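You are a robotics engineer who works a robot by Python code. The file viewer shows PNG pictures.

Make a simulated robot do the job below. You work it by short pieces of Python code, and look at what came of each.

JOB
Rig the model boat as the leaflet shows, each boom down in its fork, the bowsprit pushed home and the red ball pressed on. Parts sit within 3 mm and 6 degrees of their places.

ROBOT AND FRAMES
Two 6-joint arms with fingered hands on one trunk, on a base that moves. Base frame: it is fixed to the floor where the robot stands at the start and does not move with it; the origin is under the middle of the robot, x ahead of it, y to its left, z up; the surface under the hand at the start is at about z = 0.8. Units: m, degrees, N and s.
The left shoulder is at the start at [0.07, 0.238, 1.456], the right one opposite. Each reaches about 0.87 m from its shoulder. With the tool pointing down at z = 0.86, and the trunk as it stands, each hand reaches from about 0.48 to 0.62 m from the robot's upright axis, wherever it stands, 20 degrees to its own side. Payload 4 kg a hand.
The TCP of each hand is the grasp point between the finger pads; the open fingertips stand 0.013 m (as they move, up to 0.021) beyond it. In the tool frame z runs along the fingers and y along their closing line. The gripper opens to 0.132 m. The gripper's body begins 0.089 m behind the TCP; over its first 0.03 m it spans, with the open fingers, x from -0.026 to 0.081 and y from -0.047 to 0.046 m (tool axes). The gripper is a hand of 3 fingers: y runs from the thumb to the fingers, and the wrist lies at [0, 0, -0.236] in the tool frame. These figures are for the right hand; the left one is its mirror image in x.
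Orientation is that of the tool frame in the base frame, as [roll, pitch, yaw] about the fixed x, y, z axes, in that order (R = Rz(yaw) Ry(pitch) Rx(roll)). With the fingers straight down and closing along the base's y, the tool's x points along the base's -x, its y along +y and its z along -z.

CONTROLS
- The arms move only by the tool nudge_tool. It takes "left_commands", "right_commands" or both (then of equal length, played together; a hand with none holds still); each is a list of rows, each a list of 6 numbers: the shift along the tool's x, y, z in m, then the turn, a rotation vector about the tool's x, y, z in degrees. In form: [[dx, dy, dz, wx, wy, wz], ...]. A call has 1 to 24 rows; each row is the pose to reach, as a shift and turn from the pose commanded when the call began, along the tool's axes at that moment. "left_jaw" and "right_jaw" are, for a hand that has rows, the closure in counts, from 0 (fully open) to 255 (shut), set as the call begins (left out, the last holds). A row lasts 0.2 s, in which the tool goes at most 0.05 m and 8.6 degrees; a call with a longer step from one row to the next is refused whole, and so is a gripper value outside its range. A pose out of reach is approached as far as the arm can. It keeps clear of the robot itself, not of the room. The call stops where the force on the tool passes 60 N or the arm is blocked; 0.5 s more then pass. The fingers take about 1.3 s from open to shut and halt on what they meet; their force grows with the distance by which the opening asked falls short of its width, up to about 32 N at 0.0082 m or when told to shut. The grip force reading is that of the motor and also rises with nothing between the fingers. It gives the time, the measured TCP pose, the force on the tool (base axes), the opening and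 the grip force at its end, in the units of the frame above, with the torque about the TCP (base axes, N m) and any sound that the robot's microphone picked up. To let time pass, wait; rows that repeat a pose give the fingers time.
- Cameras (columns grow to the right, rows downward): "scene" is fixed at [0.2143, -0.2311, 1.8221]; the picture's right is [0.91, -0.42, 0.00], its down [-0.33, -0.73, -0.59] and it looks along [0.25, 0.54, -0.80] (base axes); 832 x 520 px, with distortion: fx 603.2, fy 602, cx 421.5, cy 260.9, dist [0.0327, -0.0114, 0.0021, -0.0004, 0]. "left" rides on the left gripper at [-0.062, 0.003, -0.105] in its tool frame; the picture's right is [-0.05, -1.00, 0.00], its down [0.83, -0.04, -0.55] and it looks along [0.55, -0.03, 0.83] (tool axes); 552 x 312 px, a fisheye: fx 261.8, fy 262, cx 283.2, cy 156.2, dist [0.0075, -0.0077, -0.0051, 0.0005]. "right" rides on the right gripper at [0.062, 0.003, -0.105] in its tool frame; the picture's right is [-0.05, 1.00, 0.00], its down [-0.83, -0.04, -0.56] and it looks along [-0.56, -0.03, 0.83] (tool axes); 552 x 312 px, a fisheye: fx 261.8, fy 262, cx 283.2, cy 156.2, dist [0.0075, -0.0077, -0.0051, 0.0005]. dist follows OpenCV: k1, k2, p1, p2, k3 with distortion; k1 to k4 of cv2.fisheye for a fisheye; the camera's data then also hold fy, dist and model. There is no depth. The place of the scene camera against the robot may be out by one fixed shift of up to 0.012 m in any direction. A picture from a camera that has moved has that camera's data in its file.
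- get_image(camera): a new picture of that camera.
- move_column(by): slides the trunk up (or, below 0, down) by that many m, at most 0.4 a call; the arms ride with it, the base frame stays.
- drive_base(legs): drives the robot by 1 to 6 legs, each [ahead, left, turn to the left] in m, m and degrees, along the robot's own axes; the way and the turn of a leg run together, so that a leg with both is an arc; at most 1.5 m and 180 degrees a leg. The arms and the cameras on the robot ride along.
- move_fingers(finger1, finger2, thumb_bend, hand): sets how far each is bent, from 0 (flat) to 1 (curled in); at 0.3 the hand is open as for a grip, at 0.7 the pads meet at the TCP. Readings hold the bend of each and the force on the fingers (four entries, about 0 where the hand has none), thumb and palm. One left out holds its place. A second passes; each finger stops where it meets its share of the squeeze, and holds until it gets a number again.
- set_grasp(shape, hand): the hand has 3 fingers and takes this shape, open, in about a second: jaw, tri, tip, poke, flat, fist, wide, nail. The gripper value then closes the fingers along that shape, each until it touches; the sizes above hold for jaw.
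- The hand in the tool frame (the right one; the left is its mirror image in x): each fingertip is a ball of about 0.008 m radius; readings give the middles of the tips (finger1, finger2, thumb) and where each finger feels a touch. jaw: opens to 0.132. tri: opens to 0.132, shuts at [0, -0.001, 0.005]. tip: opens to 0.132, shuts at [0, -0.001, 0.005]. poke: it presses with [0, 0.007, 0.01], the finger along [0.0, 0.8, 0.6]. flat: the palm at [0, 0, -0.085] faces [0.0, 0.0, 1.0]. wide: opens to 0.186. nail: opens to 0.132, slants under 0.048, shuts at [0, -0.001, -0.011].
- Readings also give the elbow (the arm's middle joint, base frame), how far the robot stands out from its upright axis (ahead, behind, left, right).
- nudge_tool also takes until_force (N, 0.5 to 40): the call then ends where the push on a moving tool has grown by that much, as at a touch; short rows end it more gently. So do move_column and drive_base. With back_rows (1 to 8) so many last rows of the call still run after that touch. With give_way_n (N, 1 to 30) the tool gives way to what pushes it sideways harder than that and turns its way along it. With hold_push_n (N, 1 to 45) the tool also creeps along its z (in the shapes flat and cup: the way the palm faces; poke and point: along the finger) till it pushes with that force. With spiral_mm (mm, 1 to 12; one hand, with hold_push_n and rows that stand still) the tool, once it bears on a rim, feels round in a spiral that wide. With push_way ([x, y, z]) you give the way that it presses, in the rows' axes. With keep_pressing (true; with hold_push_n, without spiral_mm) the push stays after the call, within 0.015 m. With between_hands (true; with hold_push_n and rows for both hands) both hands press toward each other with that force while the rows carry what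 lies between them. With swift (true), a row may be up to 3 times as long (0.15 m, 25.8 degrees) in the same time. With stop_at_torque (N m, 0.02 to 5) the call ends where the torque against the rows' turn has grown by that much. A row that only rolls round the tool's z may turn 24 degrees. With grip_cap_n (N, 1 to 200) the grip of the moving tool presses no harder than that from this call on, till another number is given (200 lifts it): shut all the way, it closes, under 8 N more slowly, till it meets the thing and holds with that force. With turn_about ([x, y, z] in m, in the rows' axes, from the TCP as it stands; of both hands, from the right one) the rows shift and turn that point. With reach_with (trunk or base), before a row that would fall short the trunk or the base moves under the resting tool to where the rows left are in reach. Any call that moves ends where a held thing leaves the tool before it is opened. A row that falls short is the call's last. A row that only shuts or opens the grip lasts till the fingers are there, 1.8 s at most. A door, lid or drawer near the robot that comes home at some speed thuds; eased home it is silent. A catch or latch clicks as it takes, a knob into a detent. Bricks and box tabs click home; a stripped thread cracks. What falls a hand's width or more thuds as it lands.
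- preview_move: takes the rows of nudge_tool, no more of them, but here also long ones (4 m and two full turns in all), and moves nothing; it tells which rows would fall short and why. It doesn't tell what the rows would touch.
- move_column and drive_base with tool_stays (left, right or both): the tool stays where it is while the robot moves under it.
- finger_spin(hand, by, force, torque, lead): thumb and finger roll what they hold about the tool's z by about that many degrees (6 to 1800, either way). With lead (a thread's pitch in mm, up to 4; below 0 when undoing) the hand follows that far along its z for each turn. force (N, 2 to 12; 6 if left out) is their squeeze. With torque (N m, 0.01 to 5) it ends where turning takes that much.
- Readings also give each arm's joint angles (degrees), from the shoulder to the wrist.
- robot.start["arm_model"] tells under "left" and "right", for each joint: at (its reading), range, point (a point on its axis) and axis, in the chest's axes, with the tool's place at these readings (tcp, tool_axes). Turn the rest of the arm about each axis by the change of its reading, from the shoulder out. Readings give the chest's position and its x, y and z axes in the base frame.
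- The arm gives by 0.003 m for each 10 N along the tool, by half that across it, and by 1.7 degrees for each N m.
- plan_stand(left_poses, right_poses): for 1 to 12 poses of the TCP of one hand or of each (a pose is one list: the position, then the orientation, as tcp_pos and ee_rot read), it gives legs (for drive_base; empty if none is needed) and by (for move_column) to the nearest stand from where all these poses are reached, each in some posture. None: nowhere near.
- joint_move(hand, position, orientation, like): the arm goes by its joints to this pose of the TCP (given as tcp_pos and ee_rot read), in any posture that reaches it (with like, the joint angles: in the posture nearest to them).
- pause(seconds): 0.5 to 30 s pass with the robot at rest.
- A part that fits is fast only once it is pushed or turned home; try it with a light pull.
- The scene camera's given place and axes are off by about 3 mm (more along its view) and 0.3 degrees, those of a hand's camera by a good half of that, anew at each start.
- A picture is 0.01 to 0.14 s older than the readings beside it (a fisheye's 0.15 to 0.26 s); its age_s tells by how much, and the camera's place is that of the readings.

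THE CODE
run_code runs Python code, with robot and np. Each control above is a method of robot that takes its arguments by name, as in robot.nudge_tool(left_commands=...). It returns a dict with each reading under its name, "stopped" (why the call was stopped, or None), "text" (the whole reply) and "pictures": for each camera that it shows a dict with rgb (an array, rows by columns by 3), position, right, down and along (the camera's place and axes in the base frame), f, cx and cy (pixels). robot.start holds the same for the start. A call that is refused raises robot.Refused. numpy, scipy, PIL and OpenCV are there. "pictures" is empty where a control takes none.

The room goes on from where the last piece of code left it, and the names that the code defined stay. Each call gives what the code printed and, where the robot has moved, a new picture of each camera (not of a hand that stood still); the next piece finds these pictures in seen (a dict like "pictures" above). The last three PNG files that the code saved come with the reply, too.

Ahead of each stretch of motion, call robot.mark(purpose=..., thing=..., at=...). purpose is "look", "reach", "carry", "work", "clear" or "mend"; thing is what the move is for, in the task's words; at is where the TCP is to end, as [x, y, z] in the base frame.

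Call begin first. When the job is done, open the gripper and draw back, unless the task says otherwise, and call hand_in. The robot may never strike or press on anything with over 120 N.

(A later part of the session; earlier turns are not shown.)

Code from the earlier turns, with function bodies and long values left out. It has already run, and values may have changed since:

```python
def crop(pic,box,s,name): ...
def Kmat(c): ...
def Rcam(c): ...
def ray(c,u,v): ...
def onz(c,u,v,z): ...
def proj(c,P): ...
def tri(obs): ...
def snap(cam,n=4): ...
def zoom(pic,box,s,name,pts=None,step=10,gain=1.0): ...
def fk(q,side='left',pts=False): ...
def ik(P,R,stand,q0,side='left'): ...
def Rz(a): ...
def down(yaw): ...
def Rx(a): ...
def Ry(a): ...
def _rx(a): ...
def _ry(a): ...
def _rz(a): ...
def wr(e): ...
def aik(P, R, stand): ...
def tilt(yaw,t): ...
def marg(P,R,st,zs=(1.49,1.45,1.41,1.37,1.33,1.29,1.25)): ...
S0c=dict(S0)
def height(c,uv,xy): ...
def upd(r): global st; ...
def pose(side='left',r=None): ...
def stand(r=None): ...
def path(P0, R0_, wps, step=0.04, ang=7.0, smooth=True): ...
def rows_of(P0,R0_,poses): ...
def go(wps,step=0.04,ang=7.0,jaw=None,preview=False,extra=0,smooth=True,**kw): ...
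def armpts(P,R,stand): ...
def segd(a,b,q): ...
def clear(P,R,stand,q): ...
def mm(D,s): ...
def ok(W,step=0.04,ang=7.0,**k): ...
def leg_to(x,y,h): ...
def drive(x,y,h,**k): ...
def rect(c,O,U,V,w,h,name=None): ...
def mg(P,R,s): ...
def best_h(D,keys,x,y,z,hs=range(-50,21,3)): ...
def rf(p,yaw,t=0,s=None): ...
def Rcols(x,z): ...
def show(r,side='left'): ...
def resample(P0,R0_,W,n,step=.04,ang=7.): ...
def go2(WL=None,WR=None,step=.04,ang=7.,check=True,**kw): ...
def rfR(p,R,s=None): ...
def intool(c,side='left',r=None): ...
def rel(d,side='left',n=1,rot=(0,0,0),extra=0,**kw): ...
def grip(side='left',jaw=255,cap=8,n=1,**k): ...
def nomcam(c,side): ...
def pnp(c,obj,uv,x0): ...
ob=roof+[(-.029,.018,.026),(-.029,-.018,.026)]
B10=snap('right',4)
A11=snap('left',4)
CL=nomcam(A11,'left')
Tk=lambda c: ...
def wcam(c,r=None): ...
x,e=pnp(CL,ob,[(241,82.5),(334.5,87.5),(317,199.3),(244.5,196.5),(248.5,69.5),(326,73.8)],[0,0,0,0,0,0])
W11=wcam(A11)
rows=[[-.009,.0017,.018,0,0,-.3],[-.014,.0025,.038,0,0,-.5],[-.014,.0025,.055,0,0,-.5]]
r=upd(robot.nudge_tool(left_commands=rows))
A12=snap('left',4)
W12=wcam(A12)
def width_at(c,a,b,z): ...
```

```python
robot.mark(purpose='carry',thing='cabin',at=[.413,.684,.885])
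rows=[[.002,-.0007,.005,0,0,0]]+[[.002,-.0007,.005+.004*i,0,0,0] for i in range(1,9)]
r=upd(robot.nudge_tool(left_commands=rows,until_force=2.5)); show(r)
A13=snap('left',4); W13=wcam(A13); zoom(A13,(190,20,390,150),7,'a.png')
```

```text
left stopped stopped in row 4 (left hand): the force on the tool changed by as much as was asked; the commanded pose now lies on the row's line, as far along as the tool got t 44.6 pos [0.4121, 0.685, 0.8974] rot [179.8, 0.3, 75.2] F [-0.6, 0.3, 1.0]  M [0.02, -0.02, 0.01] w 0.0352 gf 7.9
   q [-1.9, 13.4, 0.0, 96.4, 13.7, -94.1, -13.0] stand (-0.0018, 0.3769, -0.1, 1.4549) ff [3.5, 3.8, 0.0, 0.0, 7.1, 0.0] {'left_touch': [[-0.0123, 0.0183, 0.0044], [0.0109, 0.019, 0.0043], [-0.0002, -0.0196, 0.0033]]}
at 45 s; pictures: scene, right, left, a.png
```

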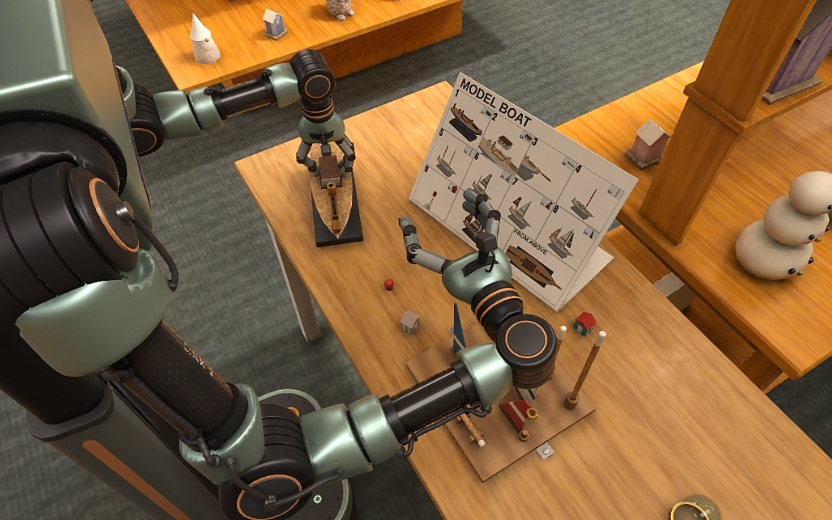

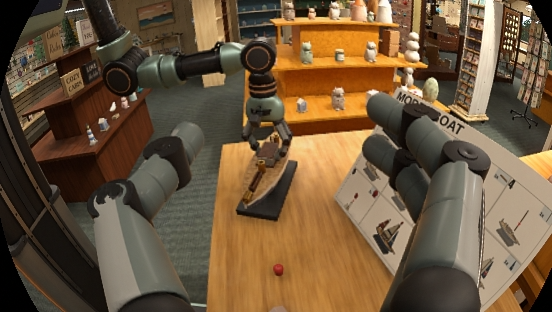

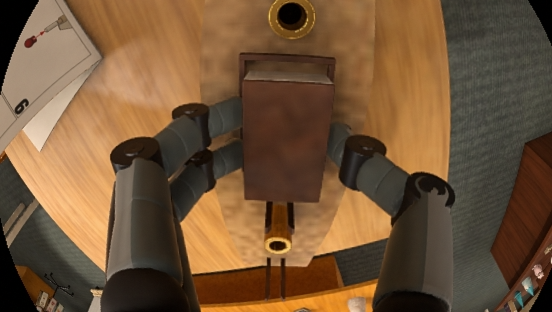

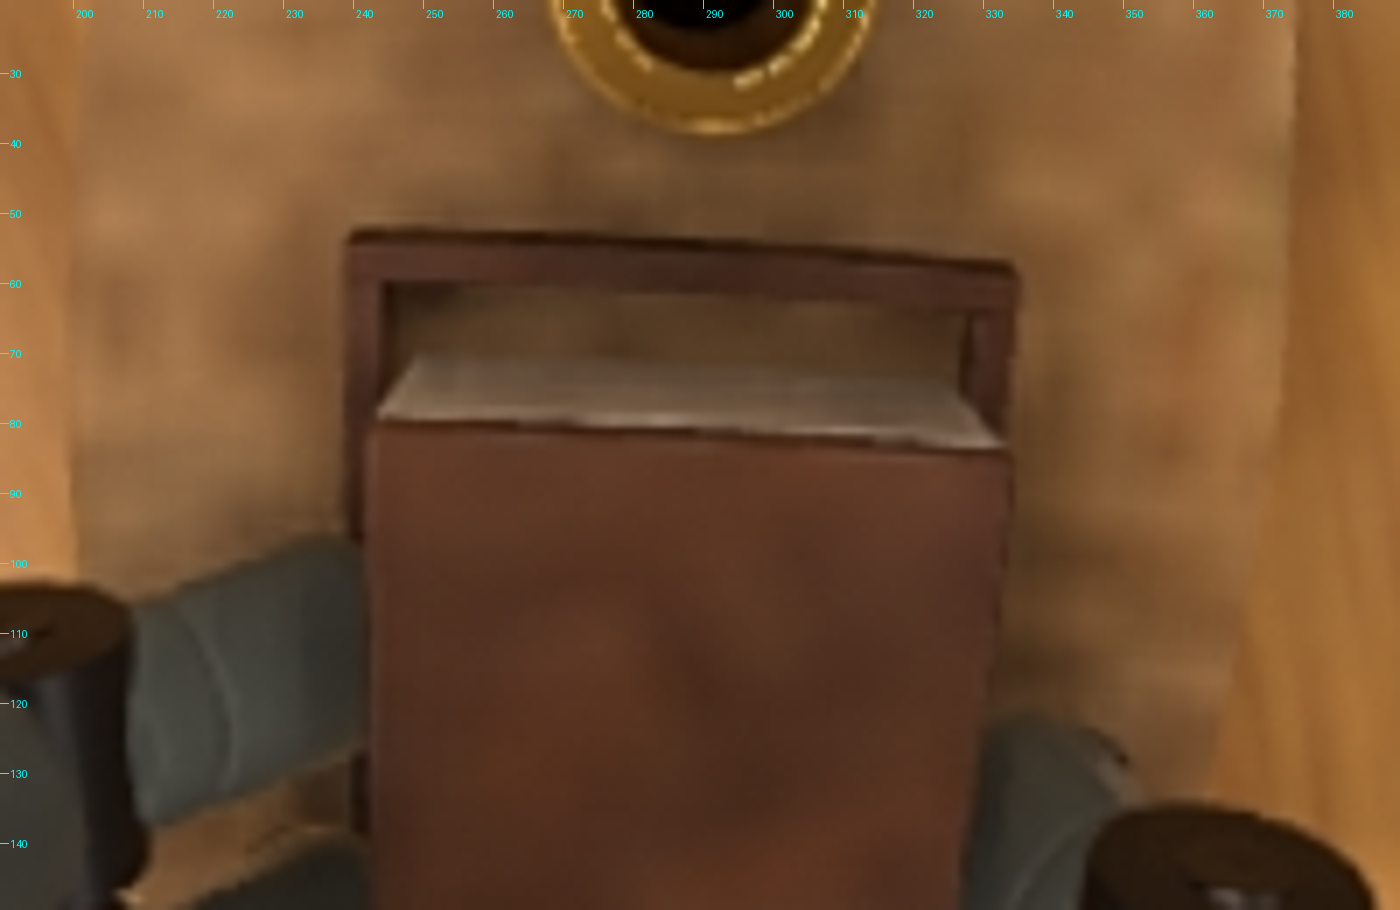

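```python
for z in(.018,.02,.022): print(z,[onz(CL,*uv,z) for uv in((244.3,59.8),(328.7,63.8),(249,70.3),(325.3,74.3))])
rows=[[-.002,0,-.001,0,0,0],[-.0037,0.0003,-.001,0,0,0]]+[[-.0037,0.0003,.002*i,0,0,0] for i in range(1,6)]
r=upd(robot.nudge_tool(left_commands=rows,until_force=2.5)); show(r)
A14=snap('left',4); W14=wcam(A14); zoom(A14,(190,20,390,230),6,'a.png')
```

```text
0.018 [array([-0.0337,  0.0207,  0.018 ]), array([-0.034 , -0.0192,  0.018 ]), array([-0.0286,  0.0184,  0.018 ]), array([-0.0286, -0.0181,  0.018 ])]
0.02 [array([-0.0333,  0.021 ,  0.02  ]), array([-0.0336, -0.0195,  0.02  ]), array([-0.028 ,  0.0187,  0.02  ]), array([-0.0281, -0.0185,  0.02  ])]
0.022 [array([-0.0328,  0.0213,  0.022 ]), array([-0.0331, -0.0199,  0.022 ]), array([-0.0275,  0.0189,  0.022 ]), array([-0.0276, -0.0188,  0.022 ])]
left stopped stopped in row 5 (left hand): the force on the tool changed by as much as was asked; the commanded pose now lies on the row's line, as far along as the tool got t 46.1 pos [0.4111, 0.681, 0.8987] rot [179.8, 0.2, 75.2] F [0.3, 0.9, 0.2]  M [0.02, -0.04, 0.0] w 0.0352 gf 8.0
   q [-2.0, 12.8, 0.0, 96.5, 13.1, -94.2, -13.0] stand (-0.0018, 0.3769, -0.1, 1.455) ff [3.5, 3.7, 0.0, 0.1, 7.2, 0.0] {'left_touch': [[-0.0121, 0.0194, 0.0052], [0.0111, 0.0189, 0.0046], [0.0003, -0.0192, 0.0041]]}
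at 46 s; pictures: scene, left, a.png
```

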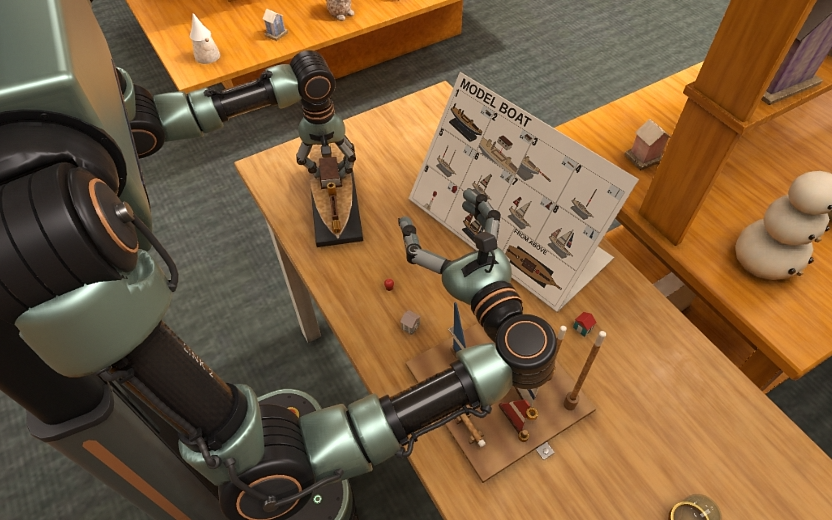

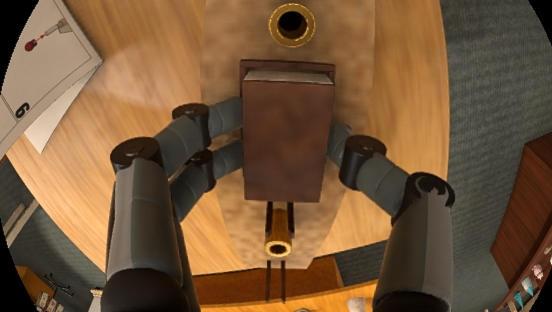

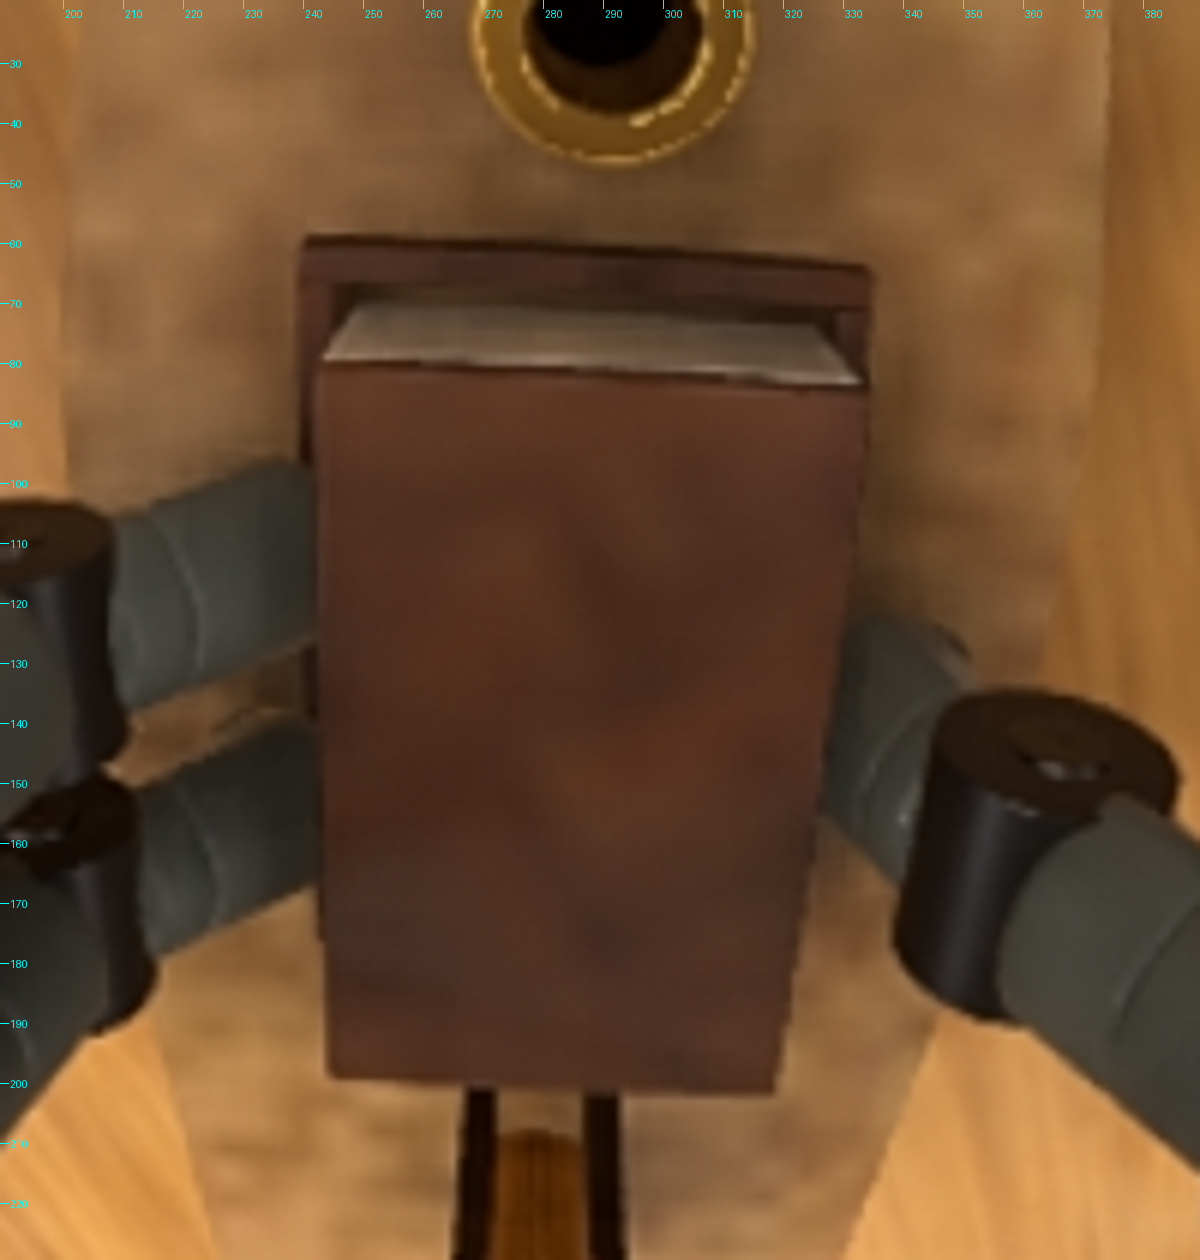

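```python
x,e=pnp(CL,ob,[(242,79.5),(333.8,84.3),(318.7,202),(244.3,199.2),(249,70),(325.3,73.8)],[0,0,0,0,0,0]); print(x,e)
print([onz(CL,*uv,.018) for uv in((244.7,66.8),(329,71))],[onz(CL,*uv,.022) for uv in((249,70),(325.3,73.8))])
rows=[[-.0018,0.0002,-.0003,0,0,0]]+[[-.0018,0.0002,.0015*i,0,0,0] for i in range(1,6)]
r=upd(robot.nudge_tool(left_commands=rows,until_force=3.5)); show(r)
A15=snap('left',4); W15=wcam(A15); zoom(A15,(190,20,390,230),6,'a.png')
```

```text
[-0.0022  0.0001 -0.0084  0.3991  5.7191 -0.4006] [ 0.2  0.2 -0.2 -0.  -0.6  0.6  0.5  0.5  1.3 -0.6 -1.2 -0.8]
[array([-0.0303,  0.0205,  0.018 ]), array([-0.0305, -0.0197,  0.018 ])] [array([-0.0276,  0.0189,  0.022 ]), array([-0.0278, -0.0188,  0.022 ])]
left stopped stopped in row 4 (left hand): the force on the tool changed by as much as was asked; the commanded pose now lies on the row's line, as far along as the tool got t 47.3 pos [0.4133, 0.6806, 0.8985] rot [179.8, 0.2, 75.2] F [-0.2, -0.5, 0.7]  M [0.01, 0.0, 0.01] w 0.0352 gf 7.9
   q [-1.8, 12.6, 0.0, 96.4, 12.9, -94.2, -13.1] stand (-0.0018, 0.3769, -0.1, 1.455) ff [3.5, 3.8, 0.0, 0.0, 7.4, 0.0] {'left_touch': [[-0.0126, 0.0185, 0.0047], [0.0116, 0.0192, 0.005], [0.0006, -0.0187, 0.0033]]}
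at 47 s; pictures: scene, right, a.png
```

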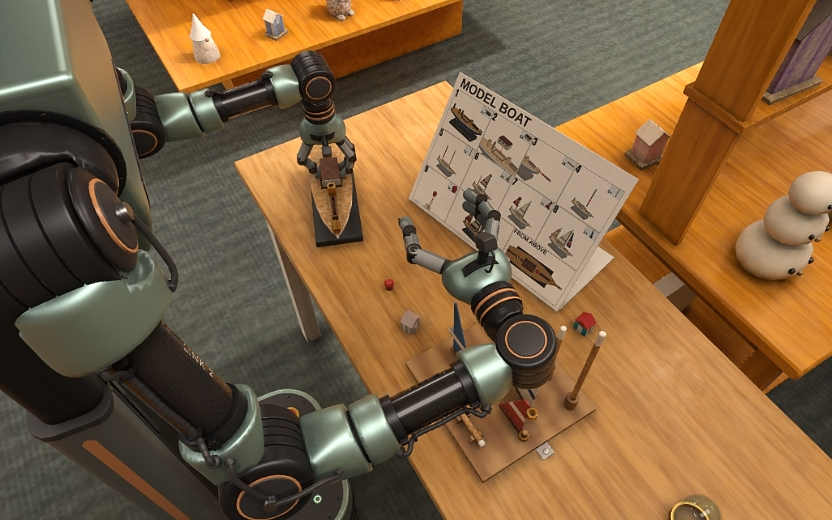

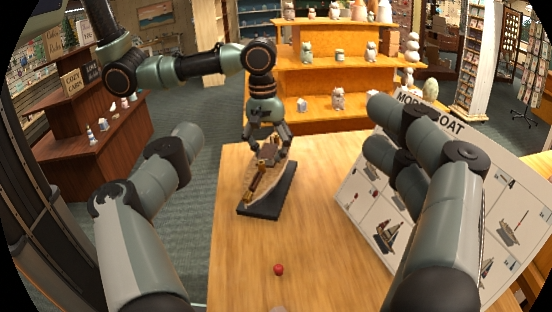

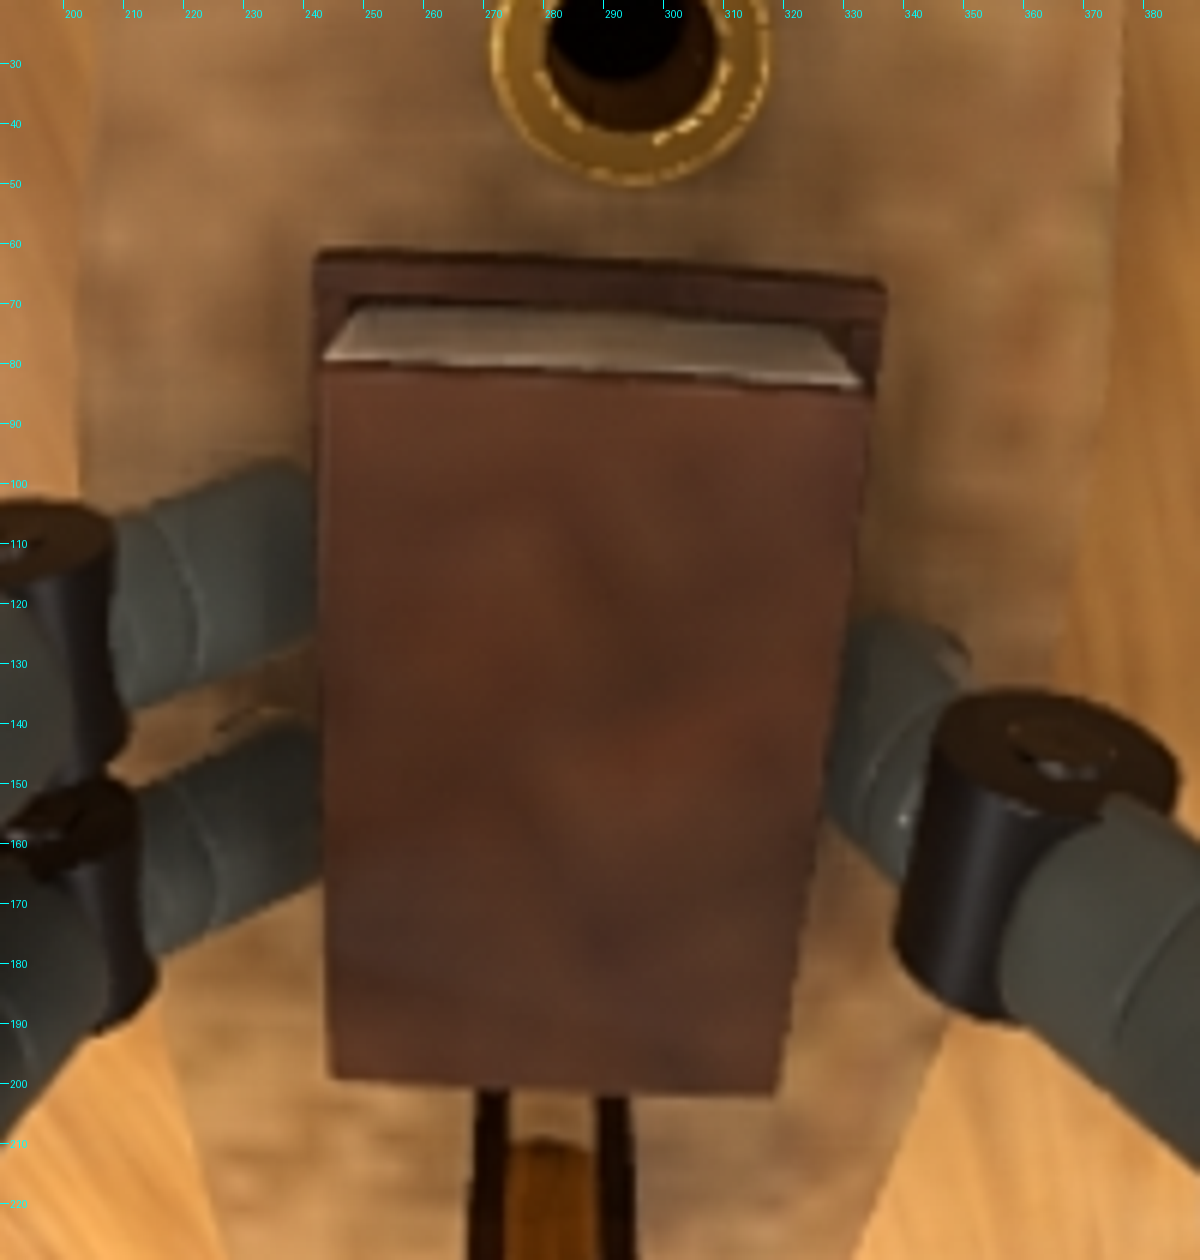

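```python
zoom(A15,(230,180,330,310),8,'a.png',step=5)
print('A12 main',onz(CL,293,21.7,.006),'miz',onz(CL,279.3,231,.006),'fork',onz(CL,281,212,.0))
print('cabin front',onz(CL,287.2,72,.021),'roof',onz(CL,288,81.5,-.005),onz(CL,281.5,200.6,-.011))
print('A15 main',onz(CL,294.7,27.5,-.004),'frame',onz(CL,289.5,66,.018))
S15=snap('scene',5); zoom(S15,(305,135,360,200),16,'b.png',step=5,gain=1.3)
```

```text
A12 main [-0.0536 -0.0005  0.006 ] miz [ 0.0697 -0.0007  0.006 ] fork [ 0.0457 -0.0007  0.    ]
cabin front [-0.0276  0.0001  0.021 ] roof [-0.0308  0.0003 -0.005 ] [ 0.0263 -0.     -0.011 ]
A15 main [-0.0522 -0.0009 -0.004 ] frame [-0.0315 -0.0007  0.018 ]
at 47 s; pictures: a.png, b.png
```

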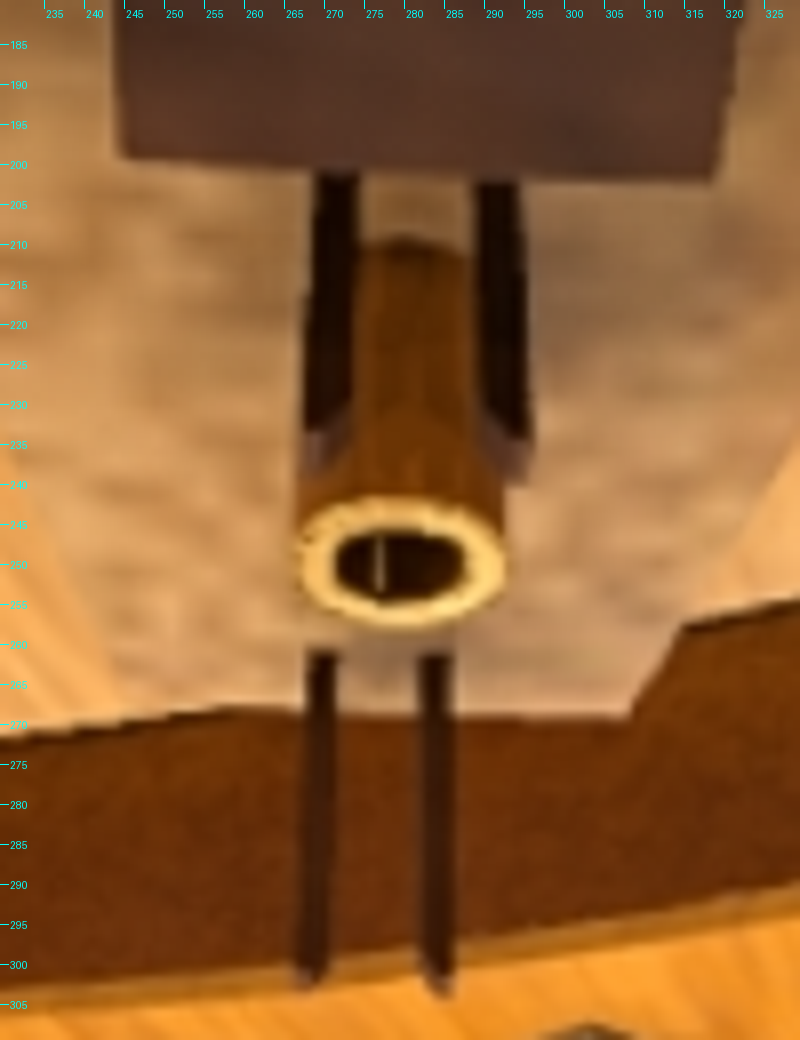

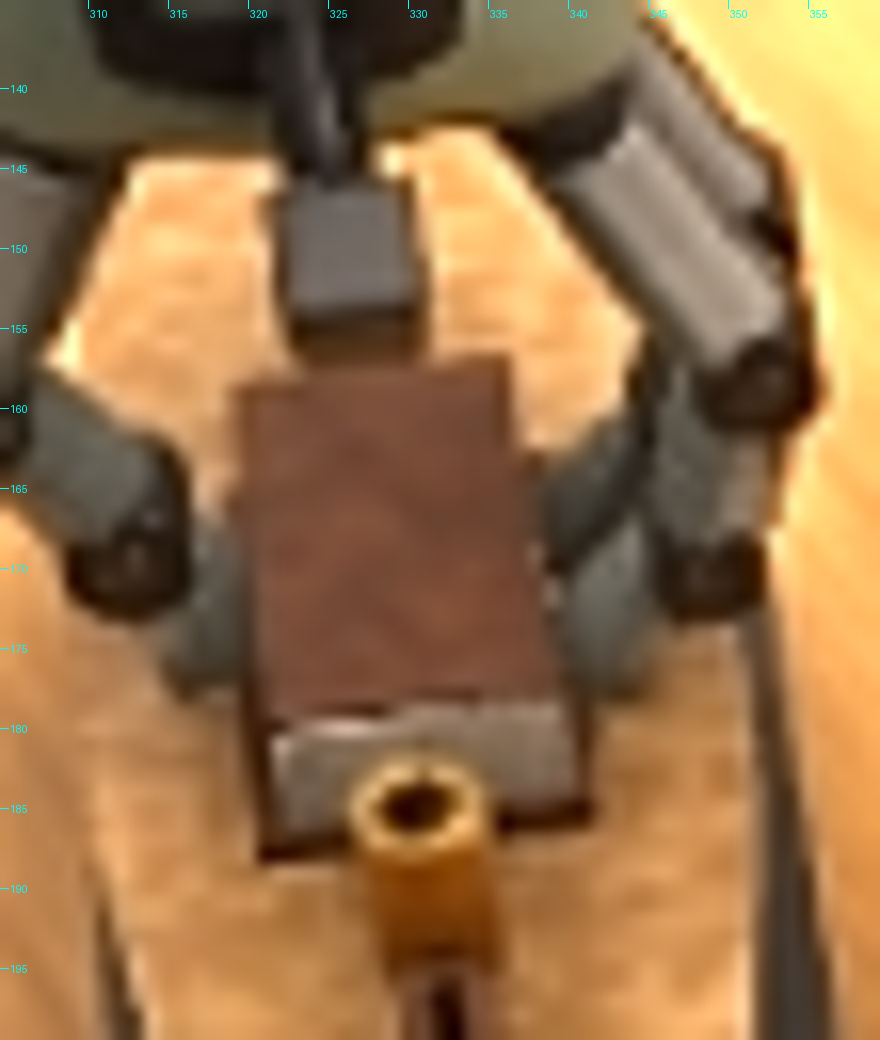

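```python
rows=[[-.0006,-0.001,0,0,0,0]]+[[-.0006,-0.001,.0015*i,0,0,0] for i in range(1,6)]
r=upd(robot.nudge_tool(left_commands=rows,until_force=6)); show(r)
A16=snap('left',4); W16=wcam(A16); zoom(A16,(190,20,390,230),6,'a.png')
```

```text
left stopped stopped in row 5 (left hand): the force on the tool changed by as much as was asked; the commanded pose now lies on the row's line, as far along as the tool got t 48.9 pos [0.4113, 0.6805, 0.8989] rot [179.5, 0.1, 75.4] F [0.1, 0.5, 0.8]  M [-0.04, -0.05, -0.01] w 0.0352 gf 8.2
   q [-2.2, 12.5, 0.0, 96.8, 12.8, -93.9, -13.0] stand (-0.0018, 0.3769, -0.1, 1.4549) ff [4.4, 4.0, 0.0, 0.0, 7.3, 0.1] {'left_touch': [[-0.0115, 0.0197, 0.0058], [0.0126, 0.0199, 0.0062], [-0.0003, -0.0186, 0.0042]]}
at 49 s; pictures: scene, a.png
```

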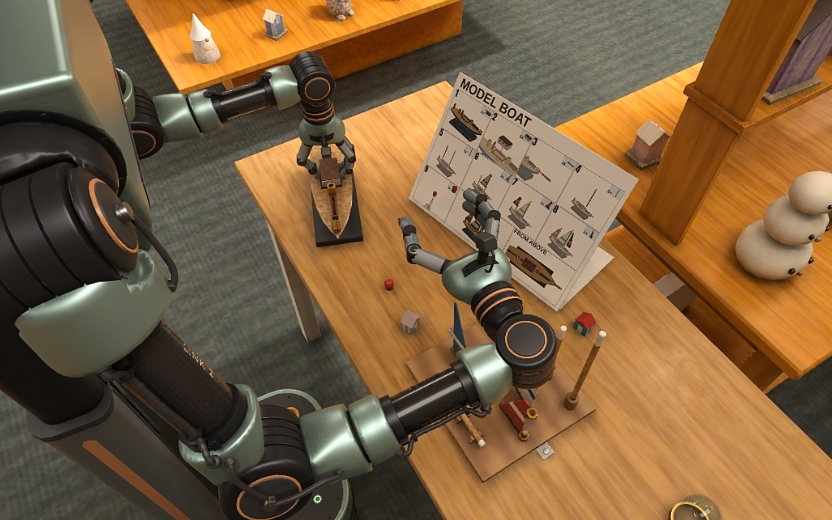

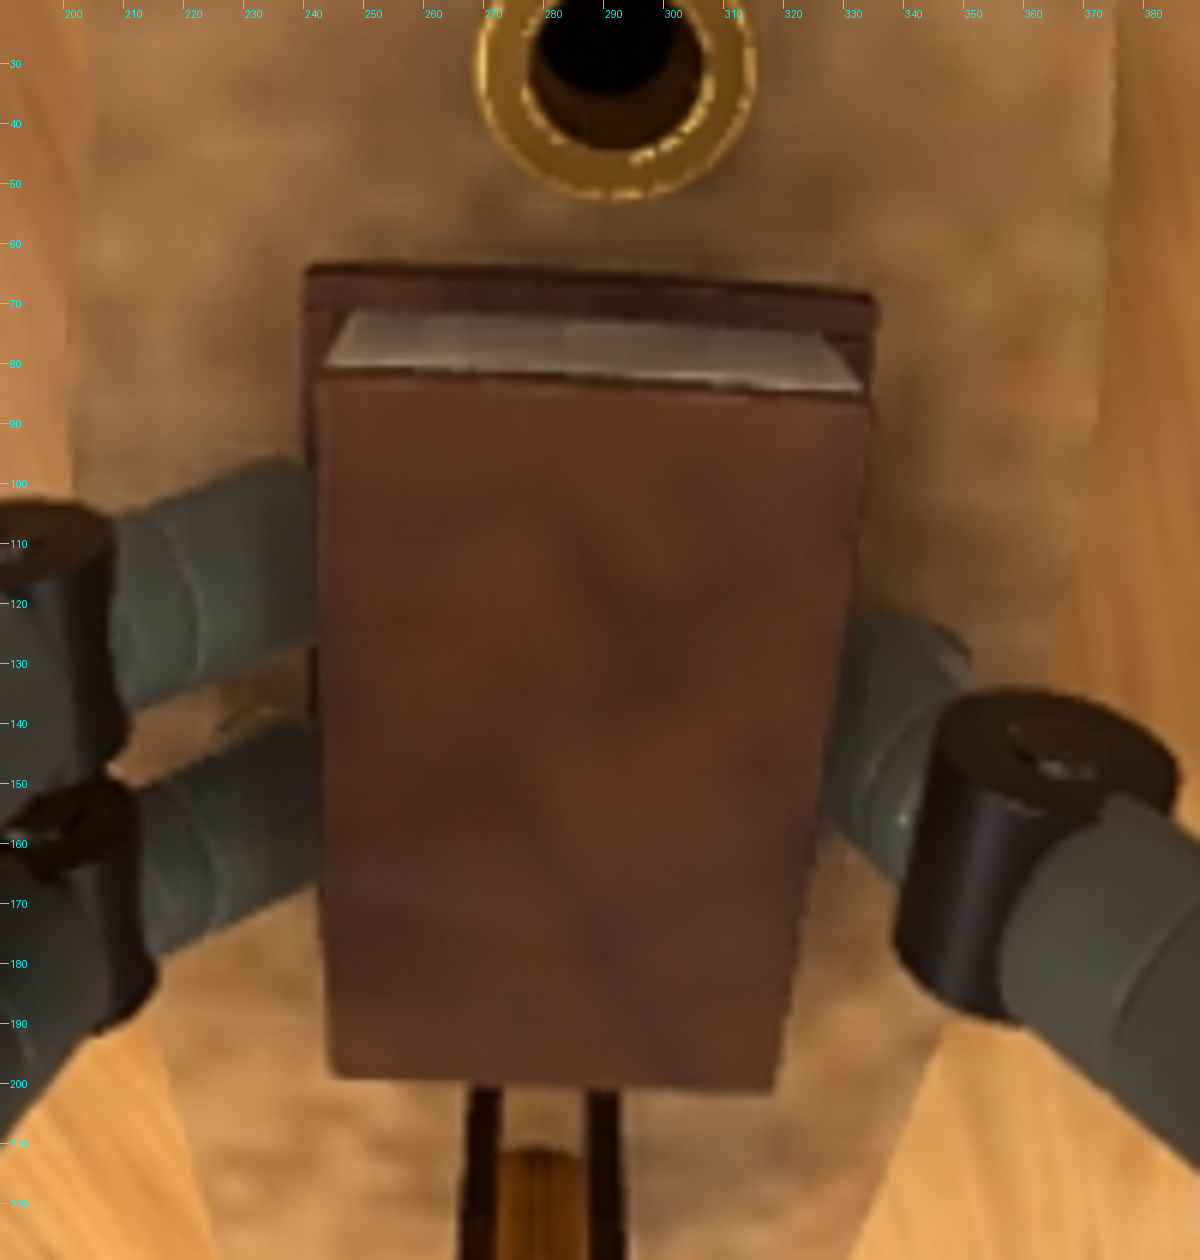

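```python
robot.mark(purpose='clear',thing='cabin',at=[.411,.68,.905])
rows=[[0,0,0,0,0,0],[0,0,-.001,0,0,0],[0,0,-.004,0,0,0]]
r=upd(robot.nudge_tool(left_commands=rows,left_jaw=150)); show(r)
A17=snap('left',4); W17=wcam(A17); zoom(A17,(190,20,390,230),6,'a.png')
S17=snap('scene',5); zoom(S17,(305,135,360,200),16,'b.png',step=5,gain=1.3)
```

```text
left stopped None t 50.9 pos [0.4113, 0.6789, 0.9015] rot [179.6, 0.1, 75.4] F [1.5, -0.6, -0.4]  M [0.03, 0.02, 0.04] w 0.0541 gf 0.1
   q [-2.4, 12.5, 0.0, 97.5, 12.8, -94.4, -12.9] stand (-0.0018, 0.3769, -0.1, 1.455) ff [0.0, 0.0, 0.1, 0.1, 0.0, 0.0] {}
at 51 s; pictures: scene, right, left, a.png, b.png
```

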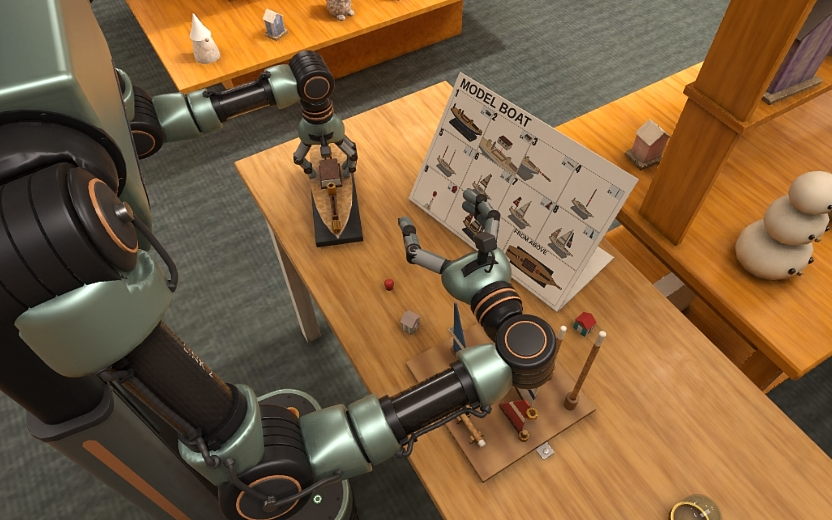

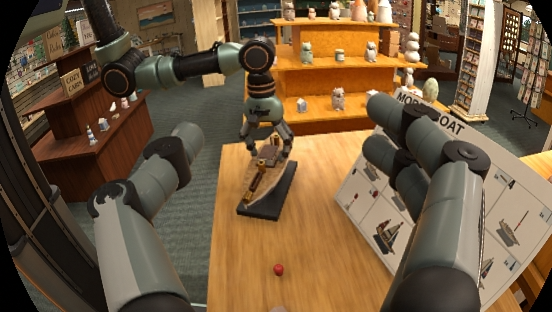

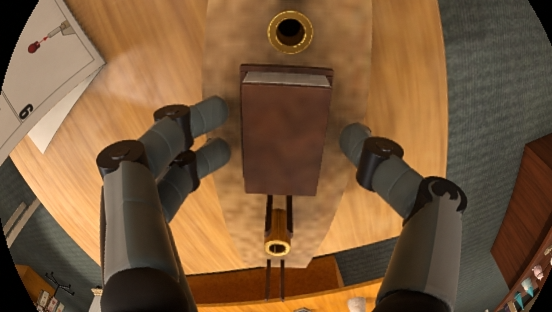

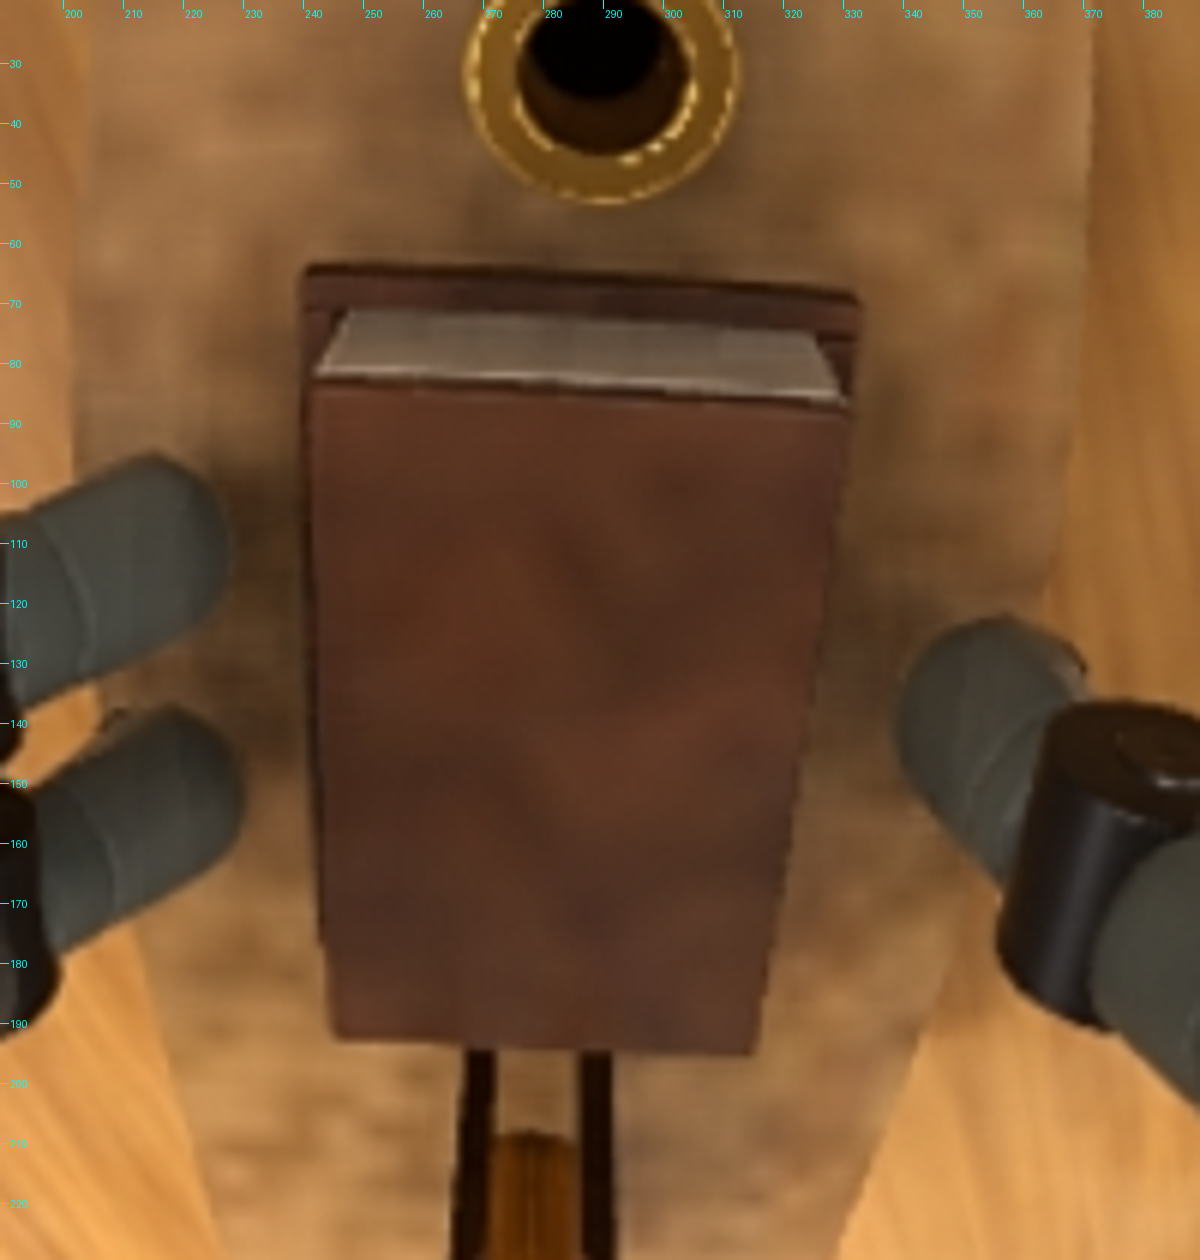

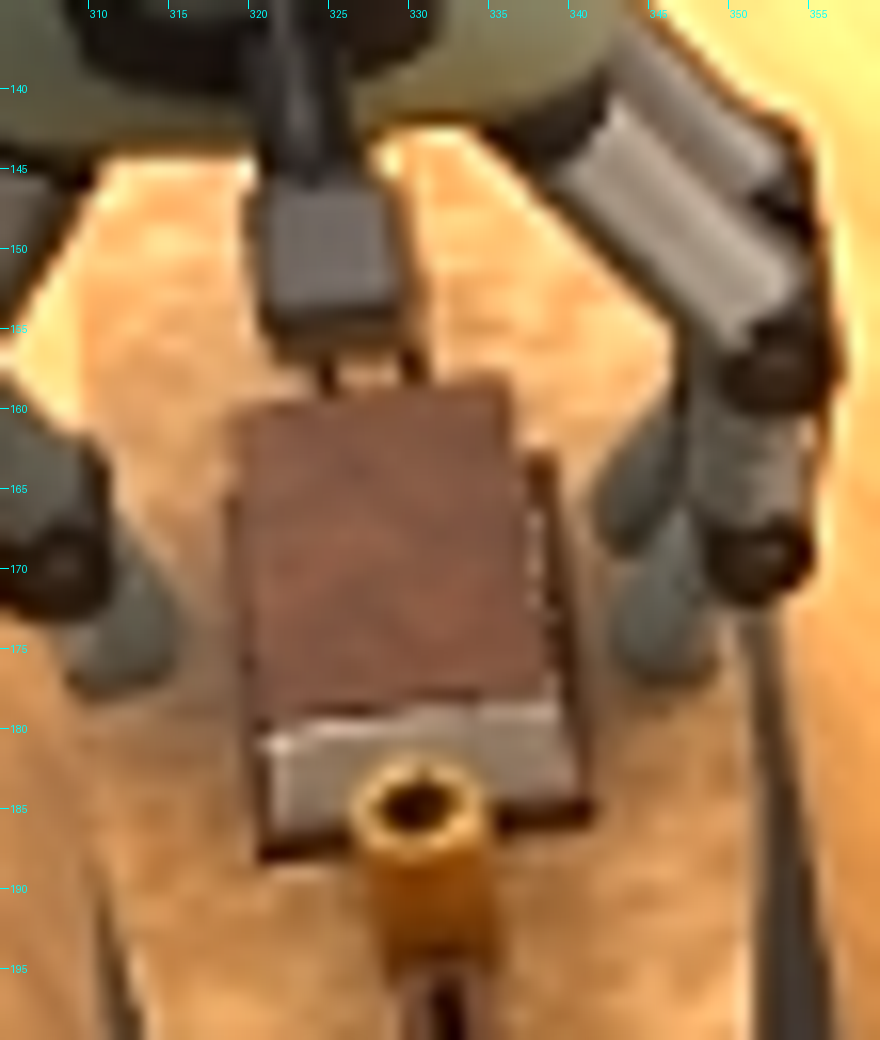

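```python
x,e=pnp(CL,ob[:4],[(241,82.5),(330.7,87.3),(315,195.3),(245,192.7)],[0,0,0,0,0,0]); print(x,e)
print(pnp(CL,ob[:4],[(241,82.5),(334.5,87.5),(317,199.3),(244.5,196.5)],[0,0,0,0,0,0])[0],pnp(CL,ob[:4],[(242,79.5),(333.8,84.3),(318.7,202),(244.3,199.2)],[0,0,0,0,0,0])[0])
print('main socket',onz(W12,293,21.7,.902),onz(W15,294.7,27.5,.902),onz(W17,289.7,31.5,.902))
print('miz',onz(W12,279.3,231,.902),onz(W15,279.6,250,.902),tri([(W12,279.3,231),(W15,279.6,250),(S0c,326,143.8)]))
def search(poses,xs=np.arange(-0.16,0.13,0.02),ys=np.arange(-0.1,0.42,0.03),hs=range(-48,16,4),z=1.455,top=6):
    res=[]
    for x in xs:
      for y in ys:
        for h in hs:
            m=99
            for P,R in poses:
                m=min(m,mg(P,R,(x,y,h,z)))
                if m<0: break
            res.append((m,x,y,h))
    res.sort(reverse=True)
    for r in res[:top]: print(np.round(r,3),[round(mg(P,R,(*r[1:],z))) for P,R in poses])
    return res
res=search([((.447,.085,.825),down(96)),((.447,.085,.95),down(96)),((.44,.3,1.0),down(90)),((.35,.46,.885),down(75)),((.36,.50,.885),down(75))])
```

```text
[-0.0004  0.0008 -0.004   0.279  -0.2702 -0.3407] [-0.   0.2  0.1 -0.2 -0.2  0.1  0.1 -0.1]
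[-0.0018  0.0003 -0.0084 -0.0131 -0.0409 -0.1063] [-0.0025  0.0001 -0.0087  0.3702  4.9848 -0.4062]
main socket [0.3988 0.63   0.902 ] [0.3991 0.6304 0.902 ] [0.3994 0.6302 0.902 ]
miz [0.4302 0.7495 0.902 ] [0.4318 0.7557 0.902 ] (array([0.4422, 0.807 , 0.8616]), [array([1.1, 7.7]), array([ 1.4, -2.1]), array([1.4, 2.1])])
[ 17.277  -0.16   -0.01  -28.   ] [20, 17, 20, 18, 19]
[ 16.753  -0.16    0.02  -28.   ] [18, 17, 24, 18, 19]
[ 16.677  -0.16   -0.04  -24.   ] [18, 17, 25, 21, 17]
[ 16.637  -0.16   -0.01  -24.   ] [17, 17, 25, 22, 21]
[ 16.602  -0.16    0.05  -28.   ] [17, 17, 24, 19, 19]
[ 16.477  -0.16   -0.04  -28.   ] [20, 18, 16, 18, 17]
at 51 s; pictures: none, as the robot has not moved
```

```python
PS=dict(bs=[((.447,.085,.825),down(96)),((.447,.085,.95),down(96))],bow=[((.35,.46,.885),down(75)),((.36,.50,.885),down(75))],
 m1=[((.626,.058,1.04),down(96)),((.626,.058,1.09),down(96))],m1p=[((.399,.63,1.10),down(75)),((.399,.63,1.15),down(75))],
 m2=[((.617,.12,.96),down(96)),((.617,.12,1.03),down(96))],m2p=[((.43,.75,1.02),down(75)),((.43,.75,1.07),down(75))],
 s1=[((.56,.10,.94),down(96)),((.56,.10,1.03),down(96))],s1p=[((.405,.655,1.27),down(75)),((.405,.655,1.15),down(75)),((.405,.655,1.03),down(75))],
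 s2=[((.52,.06,.89),down(96)),((.52,.06,1.0),down(96))],s2p=[((.436,.775,1.14),down(75)),((.436,.775,.99),down(75))],
 jib=[((.488,.22,.88),tilt(96,30)),((.488,.22,.95),tilt(96,30))],jibp=[((.387,.59,.94),tilt(75,30))],ball=[((.432,.42,.815),down(75))],ballp=[((.399,.63,1.13),down(75)),((.399,.63,1.16),down(75))])
import itertools,time
grid=list(itertools.product(np.arange(-0.28,0.11,0.03),np.arange(-0.12,0.42,0.04),range(-48,13,4)))
t0=time.time()
MG={k:np.array([min(mg(P,R,(*g,1.455)) for P,R in v) for g in grid]) for k,v in PS.items()}
print(time.time()-t0)
def best(keys,n=3):
    m=np.min([MG[k] for k in keys],0); 
    for i in np.argsort(-m)[:n]: print('  ',keys,np.round(grid[i],2),[round(MG[k][i]) for k in keys])
for keys in(['bs','bow'],['bs','bow','m1'],['m1','m1p'],['m1p','m2'],['m2','m2p'],['m2p','s1'],['s1','s1p'],['s1p','s2'],['s2','s2p'],['s2p','jib'],['jib','jibp','ball','ballp'],['s2p','jib','jibp','ball','ballp']): best(keys,2)
```

```text
2.4608194828033447
   ['bs', 'bow'] [ -0.16   0.   -28.  ] [17, 18]
   ['bs', 'bow'] [ -0.16  -0.04 -28.  ] [18, 17]
   ['bs', 'bow', 'm1'] [ -0.13  -0.08 -28.  ] [20, 14, 13]
   ['bs', 'bow', 'm1'] [ -0.1   -0.04 -20.  ] [14, 19, 13]
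   ['m1', 'm1p'] [ -0.07  -0.08 -12.  ] [12, 7]
   ['m1', 'm1p'] [-0.07 -0.08 -8.  ] [5, 11]
   ['m1p', 'm2'] [-0.01 -0.12 -4.  ] [10, 13]
   ['m1p', 'm2'] [-0.04 -0.08 -4.  ] [16, 7]
   ['m2', 'm2p'] [ -0.04   0.04 -16.  ] [9, 2]
   ['m2', 'm2p'] [ -0.04   0.04 -20.  ] [10, 2]
   ['m2p', 's1'] [ -0.13   0.12 -24.  ] [7, 3]
   ['m2p', 's1'] [ -0.04   0.04 -16.  ] [2, 3]
   ['s1', 's1p'] [ -0.1   0.  -12. ] [6, 8]
   ['s1', 's1p'] [-0.07 -0.04 -8.  ] [4, 7]
   ['s1p', 's2'] [ -0.13   0.   -16.  ] [7, 5]
   ['s1p', 's2'] [ -0.07  -0.04 -12.  ] [2, 3]
   ['s2', 's2p'] [-0.01  0.08 -8.  ] [-32, 6]
   ['s2', 's2p'] [-0.04  0.12 -8.  ] [-32, 11]
   ['s2p', 'jib'] [ -0.07   0.12 -12.  ] [8, -16]
   ['s2p', 'jib'] [-0.01  0.08 -8.  ] [6, -22]
   ['jib', 'jibp', 'ball', 'ballp'] [-0.01 -0.12 -4.  ] [10, 23, 11, 12]
   ['jib', 'jibp', 'ball', 'ballp'] [ -0.1   -0.04 -12.  ] [10, 25, 8, 9]
   ['s2p', 'jib', 'jibp', 'ball', 'ballp'] [-0.01  0.12  0.  ] [16, -37, 29, 18, 6]
   ['s2p', 'jib', 'jibp', 'ball', 'ballp'] [0.02 0.08 4.  ] [9, -41, 32, 20, 10]
at 51 s; pictures: none, as the robot has not moved
```

```python
P,R=pose()
robot.mark(purpose='reach',thing='bowsprit',at=[.447,.085,.83])
r=go2([(P+[0,0,.04],R),rf((.435,.32,.99),95),rf((.455,.325,1.02),119)],left_jaw=180)
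if r and not r['stopped']:
    drive(-0.11,-0.05,-23)
    A18=snap('left',4); W18=wcam(A18); zoom(A18,(150,0,430,200),5,'a.png')
```

```text
left stopped None t 53.4 pos [0.4533, 0.7002, 1.0183] rot [-179.5, -0.2, 118.8] F [-0.8, 0.3, 0.5]  M [-0.01, 0.02, 0.03] w 0.0381 gf 0.1
   q [9.2, 19.0, 0.0, 104.3, 20.5, -113.0, 34.1] stand (-0.0018, 0.3769, -0.1, 1.455) ff [0.0, 0.1, 0.0, 0.0, 0.0, 0.0] {}
leg [ -0.021  -0.443 -22.9  ]
left stopped None t 56.5 pos [0.4369, 0.0846, 1.0199] rot [-179.6, -0.3, 95.8] F [0.3, -0.6, 1.1]  M [0.01, 0.01, -0.01] w 0.0381 gf 0.0
   q [9.2, 19.0, 0.0, 104.2, 20.5, -113.0, 34.0] stand (-0.1058, -0.0347, -23.3, 1.4545) ff [0.0, 0.0, 0.0, 0.0, 0.1, 0.0] {}
at 57 s; pictures: scene, right, left, a.png
```

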